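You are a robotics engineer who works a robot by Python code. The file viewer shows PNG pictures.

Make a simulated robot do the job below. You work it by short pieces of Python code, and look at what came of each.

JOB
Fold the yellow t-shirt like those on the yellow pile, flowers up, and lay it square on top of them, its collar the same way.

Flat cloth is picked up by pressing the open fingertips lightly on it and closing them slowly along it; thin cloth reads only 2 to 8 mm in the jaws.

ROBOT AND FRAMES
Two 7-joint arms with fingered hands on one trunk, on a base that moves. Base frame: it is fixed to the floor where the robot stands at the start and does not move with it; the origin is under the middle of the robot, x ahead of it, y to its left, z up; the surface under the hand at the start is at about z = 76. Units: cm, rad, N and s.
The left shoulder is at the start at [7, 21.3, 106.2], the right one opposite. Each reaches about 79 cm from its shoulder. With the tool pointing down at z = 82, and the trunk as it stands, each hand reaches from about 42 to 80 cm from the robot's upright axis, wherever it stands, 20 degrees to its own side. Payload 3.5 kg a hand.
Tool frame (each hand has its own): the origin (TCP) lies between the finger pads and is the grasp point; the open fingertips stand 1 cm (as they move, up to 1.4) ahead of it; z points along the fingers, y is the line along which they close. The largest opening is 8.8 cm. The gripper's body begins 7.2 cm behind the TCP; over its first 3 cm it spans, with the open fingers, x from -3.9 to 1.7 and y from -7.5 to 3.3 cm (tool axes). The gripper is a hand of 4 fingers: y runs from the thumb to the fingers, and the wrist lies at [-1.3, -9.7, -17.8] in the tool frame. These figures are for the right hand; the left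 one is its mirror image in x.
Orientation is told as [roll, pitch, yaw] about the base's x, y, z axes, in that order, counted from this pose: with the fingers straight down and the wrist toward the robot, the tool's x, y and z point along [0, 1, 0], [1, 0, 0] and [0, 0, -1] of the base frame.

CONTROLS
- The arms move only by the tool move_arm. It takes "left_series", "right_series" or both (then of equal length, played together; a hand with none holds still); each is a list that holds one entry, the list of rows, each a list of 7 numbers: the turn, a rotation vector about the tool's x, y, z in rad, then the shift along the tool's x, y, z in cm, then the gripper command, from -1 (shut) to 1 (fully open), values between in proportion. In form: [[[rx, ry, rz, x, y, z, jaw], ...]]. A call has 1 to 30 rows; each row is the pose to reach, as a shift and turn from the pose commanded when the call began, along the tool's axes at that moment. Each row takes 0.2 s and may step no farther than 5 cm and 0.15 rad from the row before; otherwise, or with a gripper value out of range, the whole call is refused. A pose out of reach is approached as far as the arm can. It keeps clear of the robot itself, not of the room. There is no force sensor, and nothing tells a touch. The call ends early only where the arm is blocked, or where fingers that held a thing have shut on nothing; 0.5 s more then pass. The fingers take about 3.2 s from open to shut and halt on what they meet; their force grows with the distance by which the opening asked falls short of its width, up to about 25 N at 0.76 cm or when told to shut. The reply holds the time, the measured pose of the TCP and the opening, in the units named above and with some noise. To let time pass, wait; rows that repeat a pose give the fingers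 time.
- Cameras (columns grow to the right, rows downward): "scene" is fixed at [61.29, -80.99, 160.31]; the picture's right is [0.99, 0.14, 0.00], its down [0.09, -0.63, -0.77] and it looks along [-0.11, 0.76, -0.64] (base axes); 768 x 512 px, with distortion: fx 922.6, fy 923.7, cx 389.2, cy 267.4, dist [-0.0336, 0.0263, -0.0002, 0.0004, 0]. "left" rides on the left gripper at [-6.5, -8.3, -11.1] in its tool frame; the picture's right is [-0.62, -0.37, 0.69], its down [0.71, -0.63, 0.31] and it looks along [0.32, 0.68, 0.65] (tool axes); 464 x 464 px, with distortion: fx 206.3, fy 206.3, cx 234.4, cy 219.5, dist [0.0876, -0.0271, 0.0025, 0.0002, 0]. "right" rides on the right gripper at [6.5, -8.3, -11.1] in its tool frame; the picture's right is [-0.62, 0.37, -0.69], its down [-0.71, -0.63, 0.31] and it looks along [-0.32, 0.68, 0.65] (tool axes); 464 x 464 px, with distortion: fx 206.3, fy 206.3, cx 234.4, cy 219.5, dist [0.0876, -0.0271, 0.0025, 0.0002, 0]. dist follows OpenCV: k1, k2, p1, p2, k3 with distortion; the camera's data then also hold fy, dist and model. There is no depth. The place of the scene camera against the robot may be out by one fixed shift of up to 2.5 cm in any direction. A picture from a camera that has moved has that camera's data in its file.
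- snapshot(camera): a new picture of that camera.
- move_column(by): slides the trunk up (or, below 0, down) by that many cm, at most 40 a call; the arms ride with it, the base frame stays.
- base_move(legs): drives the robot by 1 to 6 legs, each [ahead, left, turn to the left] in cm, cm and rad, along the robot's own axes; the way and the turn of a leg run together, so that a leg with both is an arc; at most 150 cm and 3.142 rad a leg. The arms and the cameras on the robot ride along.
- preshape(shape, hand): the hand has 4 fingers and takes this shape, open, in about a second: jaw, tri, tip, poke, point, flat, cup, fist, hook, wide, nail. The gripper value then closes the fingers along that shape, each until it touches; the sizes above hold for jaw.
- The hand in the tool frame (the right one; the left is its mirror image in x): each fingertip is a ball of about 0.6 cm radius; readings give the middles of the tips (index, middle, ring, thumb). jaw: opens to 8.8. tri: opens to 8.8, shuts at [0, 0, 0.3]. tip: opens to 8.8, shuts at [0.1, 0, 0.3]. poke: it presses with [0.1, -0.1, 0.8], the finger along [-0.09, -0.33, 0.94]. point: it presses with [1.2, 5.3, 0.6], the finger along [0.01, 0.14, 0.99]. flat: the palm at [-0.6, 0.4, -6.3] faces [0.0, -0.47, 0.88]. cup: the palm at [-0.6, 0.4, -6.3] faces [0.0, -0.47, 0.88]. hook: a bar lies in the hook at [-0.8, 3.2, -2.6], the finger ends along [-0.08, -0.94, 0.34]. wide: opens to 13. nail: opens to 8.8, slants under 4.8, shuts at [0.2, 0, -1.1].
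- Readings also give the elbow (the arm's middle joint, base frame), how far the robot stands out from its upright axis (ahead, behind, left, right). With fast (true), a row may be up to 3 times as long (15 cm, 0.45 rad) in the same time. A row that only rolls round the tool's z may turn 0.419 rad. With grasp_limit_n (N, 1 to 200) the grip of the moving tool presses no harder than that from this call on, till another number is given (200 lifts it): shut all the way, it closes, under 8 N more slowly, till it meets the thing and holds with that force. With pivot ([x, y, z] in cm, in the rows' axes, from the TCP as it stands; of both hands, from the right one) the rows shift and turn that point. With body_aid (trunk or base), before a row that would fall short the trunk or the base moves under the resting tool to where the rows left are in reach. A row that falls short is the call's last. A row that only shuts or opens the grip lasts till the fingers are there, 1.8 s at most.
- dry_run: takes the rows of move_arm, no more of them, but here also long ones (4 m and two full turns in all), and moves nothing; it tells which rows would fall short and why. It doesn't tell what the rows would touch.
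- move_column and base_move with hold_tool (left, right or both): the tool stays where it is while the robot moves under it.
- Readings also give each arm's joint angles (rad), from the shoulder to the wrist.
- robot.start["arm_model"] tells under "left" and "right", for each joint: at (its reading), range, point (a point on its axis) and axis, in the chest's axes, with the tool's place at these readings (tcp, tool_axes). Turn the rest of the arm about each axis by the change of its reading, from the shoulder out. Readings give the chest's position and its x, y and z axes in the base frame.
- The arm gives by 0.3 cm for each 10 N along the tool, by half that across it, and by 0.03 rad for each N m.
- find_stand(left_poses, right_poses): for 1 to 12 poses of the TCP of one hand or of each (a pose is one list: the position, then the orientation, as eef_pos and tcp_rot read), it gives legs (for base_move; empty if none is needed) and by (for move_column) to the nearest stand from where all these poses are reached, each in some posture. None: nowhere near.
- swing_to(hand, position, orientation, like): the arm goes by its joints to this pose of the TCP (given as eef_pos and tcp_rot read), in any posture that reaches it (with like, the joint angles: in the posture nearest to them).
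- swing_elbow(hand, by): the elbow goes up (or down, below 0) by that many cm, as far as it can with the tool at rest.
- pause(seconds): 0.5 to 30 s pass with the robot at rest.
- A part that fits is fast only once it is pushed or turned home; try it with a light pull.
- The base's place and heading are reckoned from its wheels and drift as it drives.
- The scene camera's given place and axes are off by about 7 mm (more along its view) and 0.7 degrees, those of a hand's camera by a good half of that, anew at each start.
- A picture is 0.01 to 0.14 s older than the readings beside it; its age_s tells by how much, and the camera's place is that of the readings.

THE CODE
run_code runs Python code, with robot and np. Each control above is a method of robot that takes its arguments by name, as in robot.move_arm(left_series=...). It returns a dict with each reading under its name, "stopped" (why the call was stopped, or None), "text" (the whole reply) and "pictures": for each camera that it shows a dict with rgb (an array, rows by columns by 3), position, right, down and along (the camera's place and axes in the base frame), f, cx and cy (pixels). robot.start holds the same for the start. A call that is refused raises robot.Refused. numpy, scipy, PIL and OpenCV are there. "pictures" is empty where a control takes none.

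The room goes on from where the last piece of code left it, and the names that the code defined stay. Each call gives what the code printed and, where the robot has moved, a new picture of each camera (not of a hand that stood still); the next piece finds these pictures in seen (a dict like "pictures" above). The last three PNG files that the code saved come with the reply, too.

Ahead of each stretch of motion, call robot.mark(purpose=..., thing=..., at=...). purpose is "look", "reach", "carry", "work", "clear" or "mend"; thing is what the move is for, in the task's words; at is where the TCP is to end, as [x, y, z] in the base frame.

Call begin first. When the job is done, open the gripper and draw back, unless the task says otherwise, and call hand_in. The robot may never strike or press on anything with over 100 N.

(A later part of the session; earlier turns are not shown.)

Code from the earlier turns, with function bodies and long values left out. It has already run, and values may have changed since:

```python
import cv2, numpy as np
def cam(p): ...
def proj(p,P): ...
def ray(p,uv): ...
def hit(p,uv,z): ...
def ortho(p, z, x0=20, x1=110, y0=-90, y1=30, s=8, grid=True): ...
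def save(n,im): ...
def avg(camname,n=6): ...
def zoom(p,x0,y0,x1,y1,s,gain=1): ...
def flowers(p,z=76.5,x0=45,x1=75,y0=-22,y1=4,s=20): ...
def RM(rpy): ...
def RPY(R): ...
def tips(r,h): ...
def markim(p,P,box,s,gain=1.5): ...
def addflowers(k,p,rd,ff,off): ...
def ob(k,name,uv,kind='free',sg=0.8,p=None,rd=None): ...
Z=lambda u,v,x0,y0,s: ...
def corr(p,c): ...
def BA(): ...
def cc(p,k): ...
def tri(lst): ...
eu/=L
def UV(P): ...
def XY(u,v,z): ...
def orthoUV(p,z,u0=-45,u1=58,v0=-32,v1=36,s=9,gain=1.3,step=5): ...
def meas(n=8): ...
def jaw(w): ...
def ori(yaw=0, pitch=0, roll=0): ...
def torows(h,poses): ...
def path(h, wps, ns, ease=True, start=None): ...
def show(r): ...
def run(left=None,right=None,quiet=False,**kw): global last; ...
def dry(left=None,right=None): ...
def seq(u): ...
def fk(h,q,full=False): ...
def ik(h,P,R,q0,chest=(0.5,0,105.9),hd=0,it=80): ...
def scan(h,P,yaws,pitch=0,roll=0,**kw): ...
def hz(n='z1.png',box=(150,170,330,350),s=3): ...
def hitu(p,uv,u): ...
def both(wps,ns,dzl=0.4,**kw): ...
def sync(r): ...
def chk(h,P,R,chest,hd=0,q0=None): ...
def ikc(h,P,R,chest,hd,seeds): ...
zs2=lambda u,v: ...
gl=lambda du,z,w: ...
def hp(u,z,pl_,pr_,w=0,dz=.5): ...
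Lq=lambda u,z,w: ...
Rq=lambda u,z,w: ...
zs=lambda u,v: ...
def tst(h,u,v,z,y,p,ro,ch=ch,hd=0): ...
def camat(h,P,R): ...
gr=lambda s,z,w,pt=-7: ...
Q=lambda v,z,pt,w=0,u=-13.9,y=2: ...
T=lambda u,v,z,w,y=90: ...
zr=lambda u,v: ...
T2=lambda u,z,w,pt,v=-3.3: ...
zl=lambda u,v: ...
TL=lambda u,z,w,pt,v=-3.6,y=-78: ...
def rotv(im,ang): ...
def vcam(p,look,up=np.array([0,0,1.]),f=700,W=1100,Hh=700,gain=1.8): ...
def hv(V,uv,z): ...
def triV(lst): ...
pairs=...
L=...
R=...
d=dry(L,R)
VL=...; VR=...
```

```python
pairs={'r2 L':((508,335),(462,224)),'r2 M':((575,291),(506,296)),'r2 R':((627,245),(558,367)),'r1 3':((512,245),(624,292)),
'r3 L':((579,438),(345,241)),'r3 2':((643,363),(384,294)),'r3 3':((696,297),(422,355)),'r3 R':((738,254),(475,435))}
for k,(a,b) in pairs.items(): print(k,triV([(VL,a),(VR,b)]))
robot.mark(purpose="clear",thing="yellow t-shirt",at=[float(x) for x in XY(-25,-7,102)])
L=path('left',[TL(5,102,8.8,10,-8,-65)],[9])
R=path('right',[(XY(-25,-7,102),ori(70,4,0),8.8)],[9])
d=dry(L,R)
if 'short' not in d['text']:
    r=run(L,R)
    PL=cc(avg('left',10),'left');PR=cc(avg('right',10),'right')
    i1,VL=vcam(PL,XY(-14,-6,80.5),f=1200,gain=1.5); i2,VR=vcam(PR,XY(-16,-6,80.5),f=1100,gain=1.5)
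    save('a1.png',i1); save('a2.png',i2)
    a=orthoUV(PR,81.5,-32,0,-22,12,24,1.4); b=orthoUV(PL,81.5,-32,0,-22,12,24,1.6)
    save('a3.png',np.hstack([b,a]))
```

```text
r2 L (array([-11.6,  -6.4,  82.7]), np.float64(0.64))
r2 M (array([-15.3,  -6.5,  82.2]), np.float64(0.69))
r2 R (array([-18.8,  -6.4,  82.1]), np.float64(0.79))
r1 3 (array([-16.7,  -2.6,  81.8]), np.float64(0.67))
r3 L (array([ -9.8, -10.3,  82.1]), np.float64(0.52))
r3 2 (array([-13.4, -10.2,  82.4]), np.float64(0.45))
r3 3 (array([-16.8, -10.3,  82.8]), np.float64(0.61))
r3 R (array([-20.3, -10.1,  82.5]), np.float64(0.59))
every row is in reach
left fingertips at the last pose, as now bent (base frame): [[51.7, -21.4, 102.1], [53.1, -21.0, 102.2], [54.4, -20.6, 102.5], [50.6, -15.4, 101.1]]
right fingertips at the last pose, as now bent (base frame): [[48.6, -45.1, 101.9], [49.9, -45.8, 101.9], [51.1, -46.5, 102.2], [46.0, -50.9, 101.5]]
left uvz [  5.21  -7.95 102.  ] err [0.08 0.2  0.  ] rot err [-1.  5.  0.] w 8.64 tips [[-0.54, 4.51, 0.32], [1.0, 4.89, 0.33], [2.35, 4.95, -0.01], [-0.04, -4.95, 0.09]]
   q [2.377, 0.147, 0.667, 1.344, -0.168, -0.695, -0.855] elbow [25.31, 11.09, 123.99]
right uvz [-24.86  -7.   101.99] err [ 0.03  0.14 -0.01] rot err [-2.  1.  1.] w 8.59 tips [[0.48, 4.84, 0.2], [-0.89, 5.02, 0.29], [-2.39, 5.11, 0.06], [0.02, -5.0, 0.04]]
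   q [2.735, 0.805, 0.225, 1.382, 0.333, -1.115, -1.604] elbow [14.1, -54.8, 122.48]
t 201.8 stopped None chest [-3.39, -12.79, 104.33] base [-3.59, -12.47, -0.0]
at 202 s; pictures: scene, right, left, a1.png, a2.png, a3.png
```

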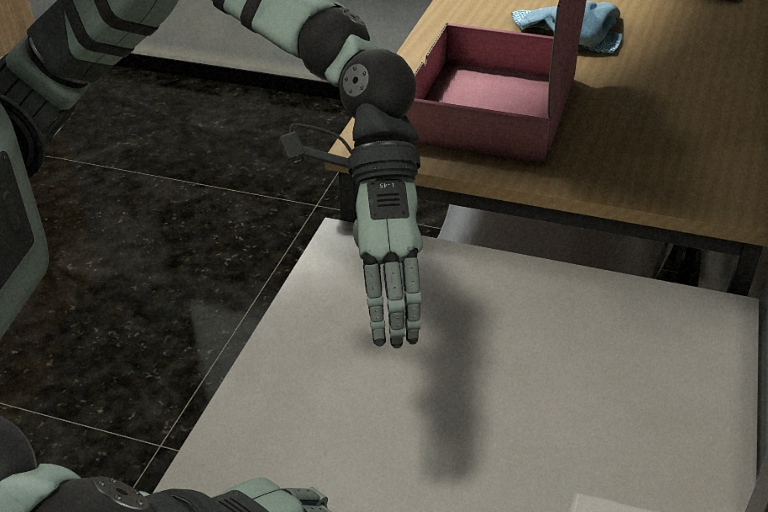

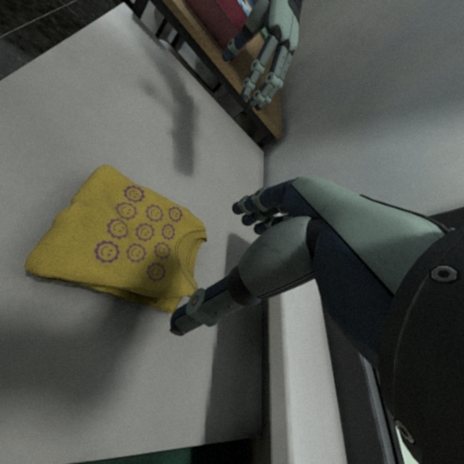

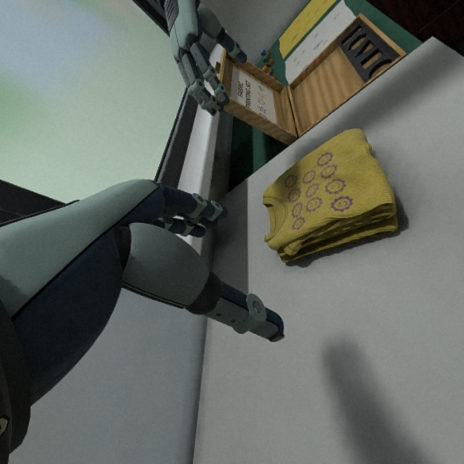

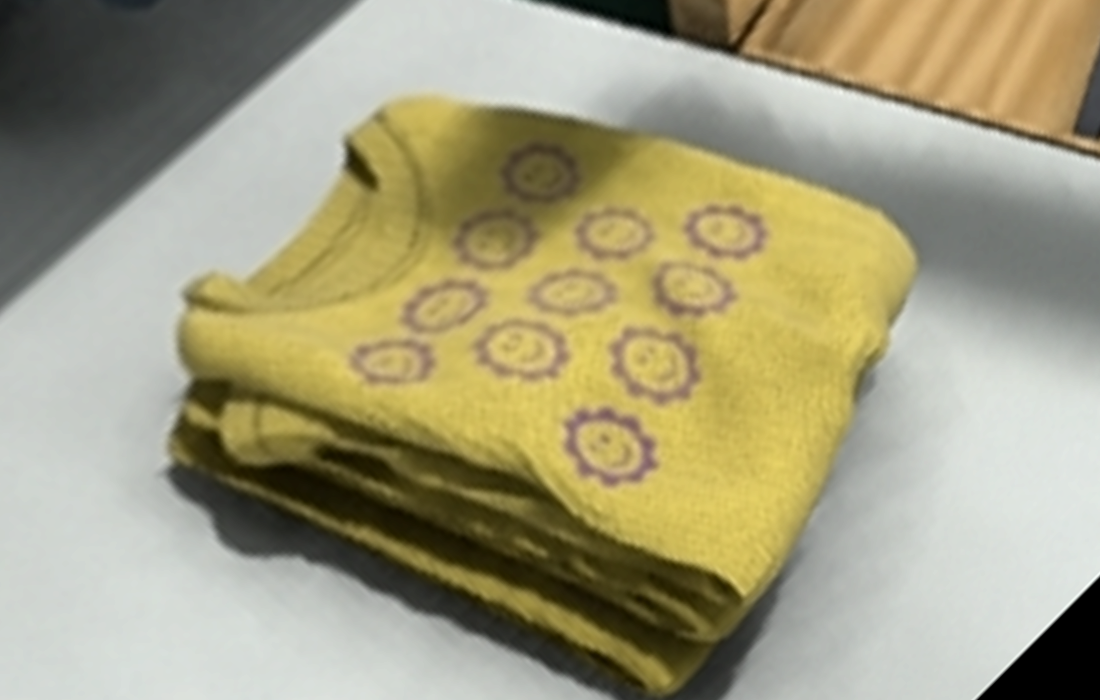

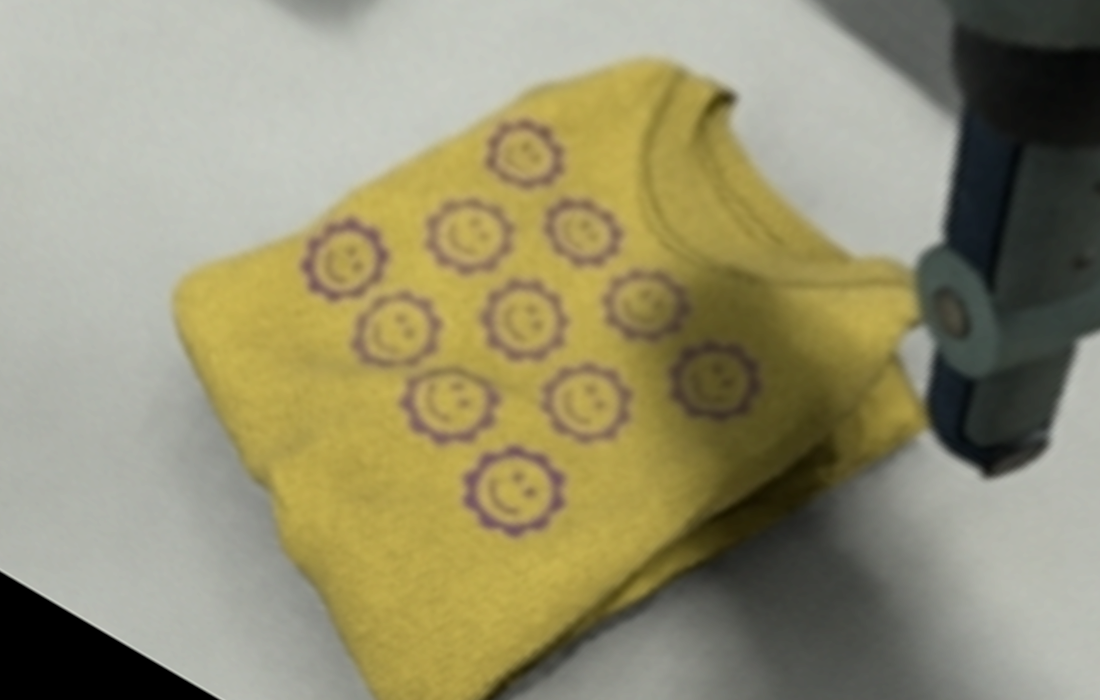

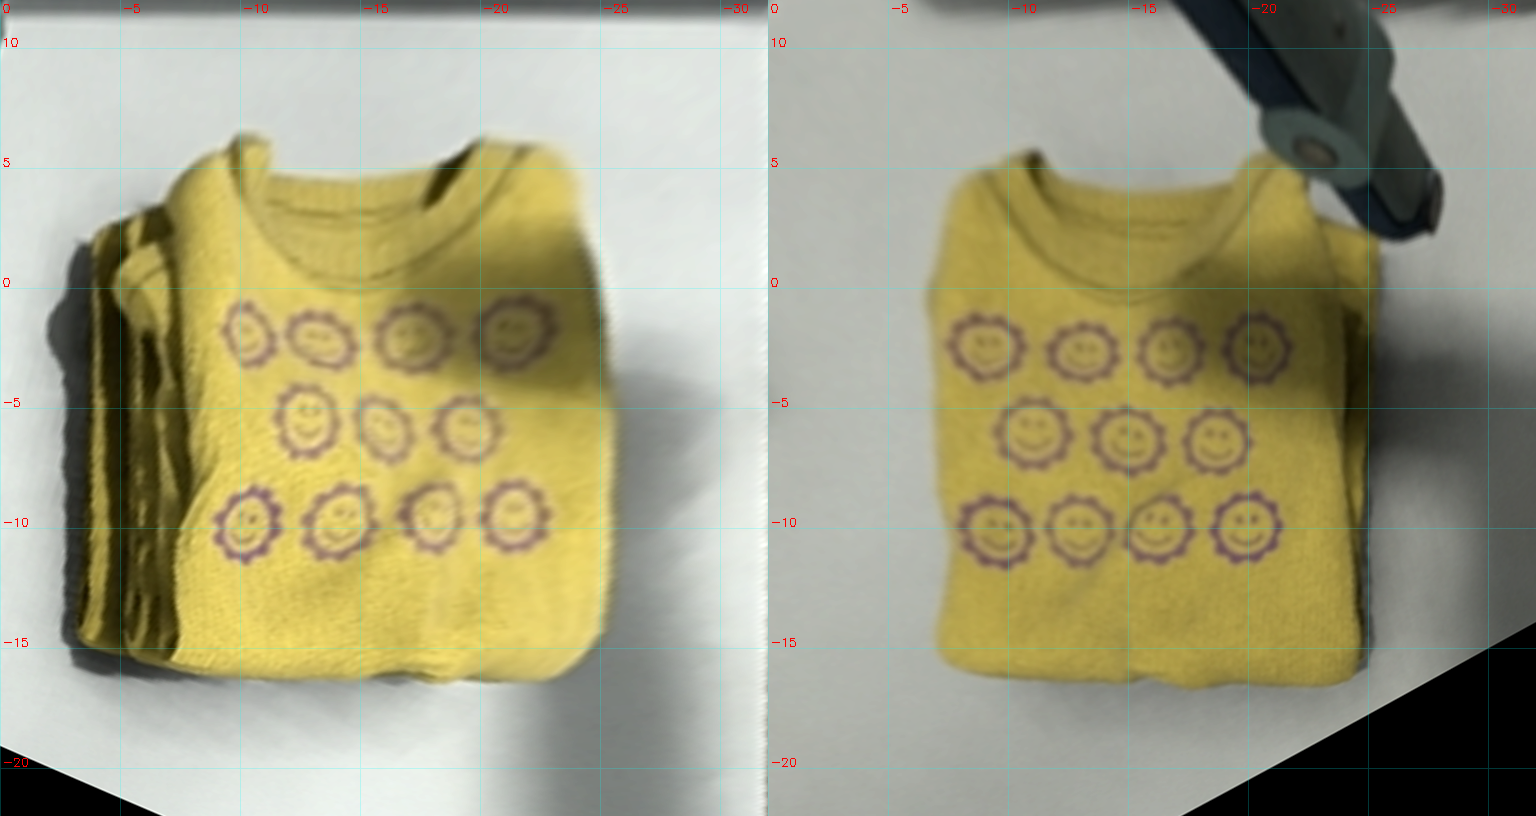

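Request:
hand_in()

```text
Handed in.
```

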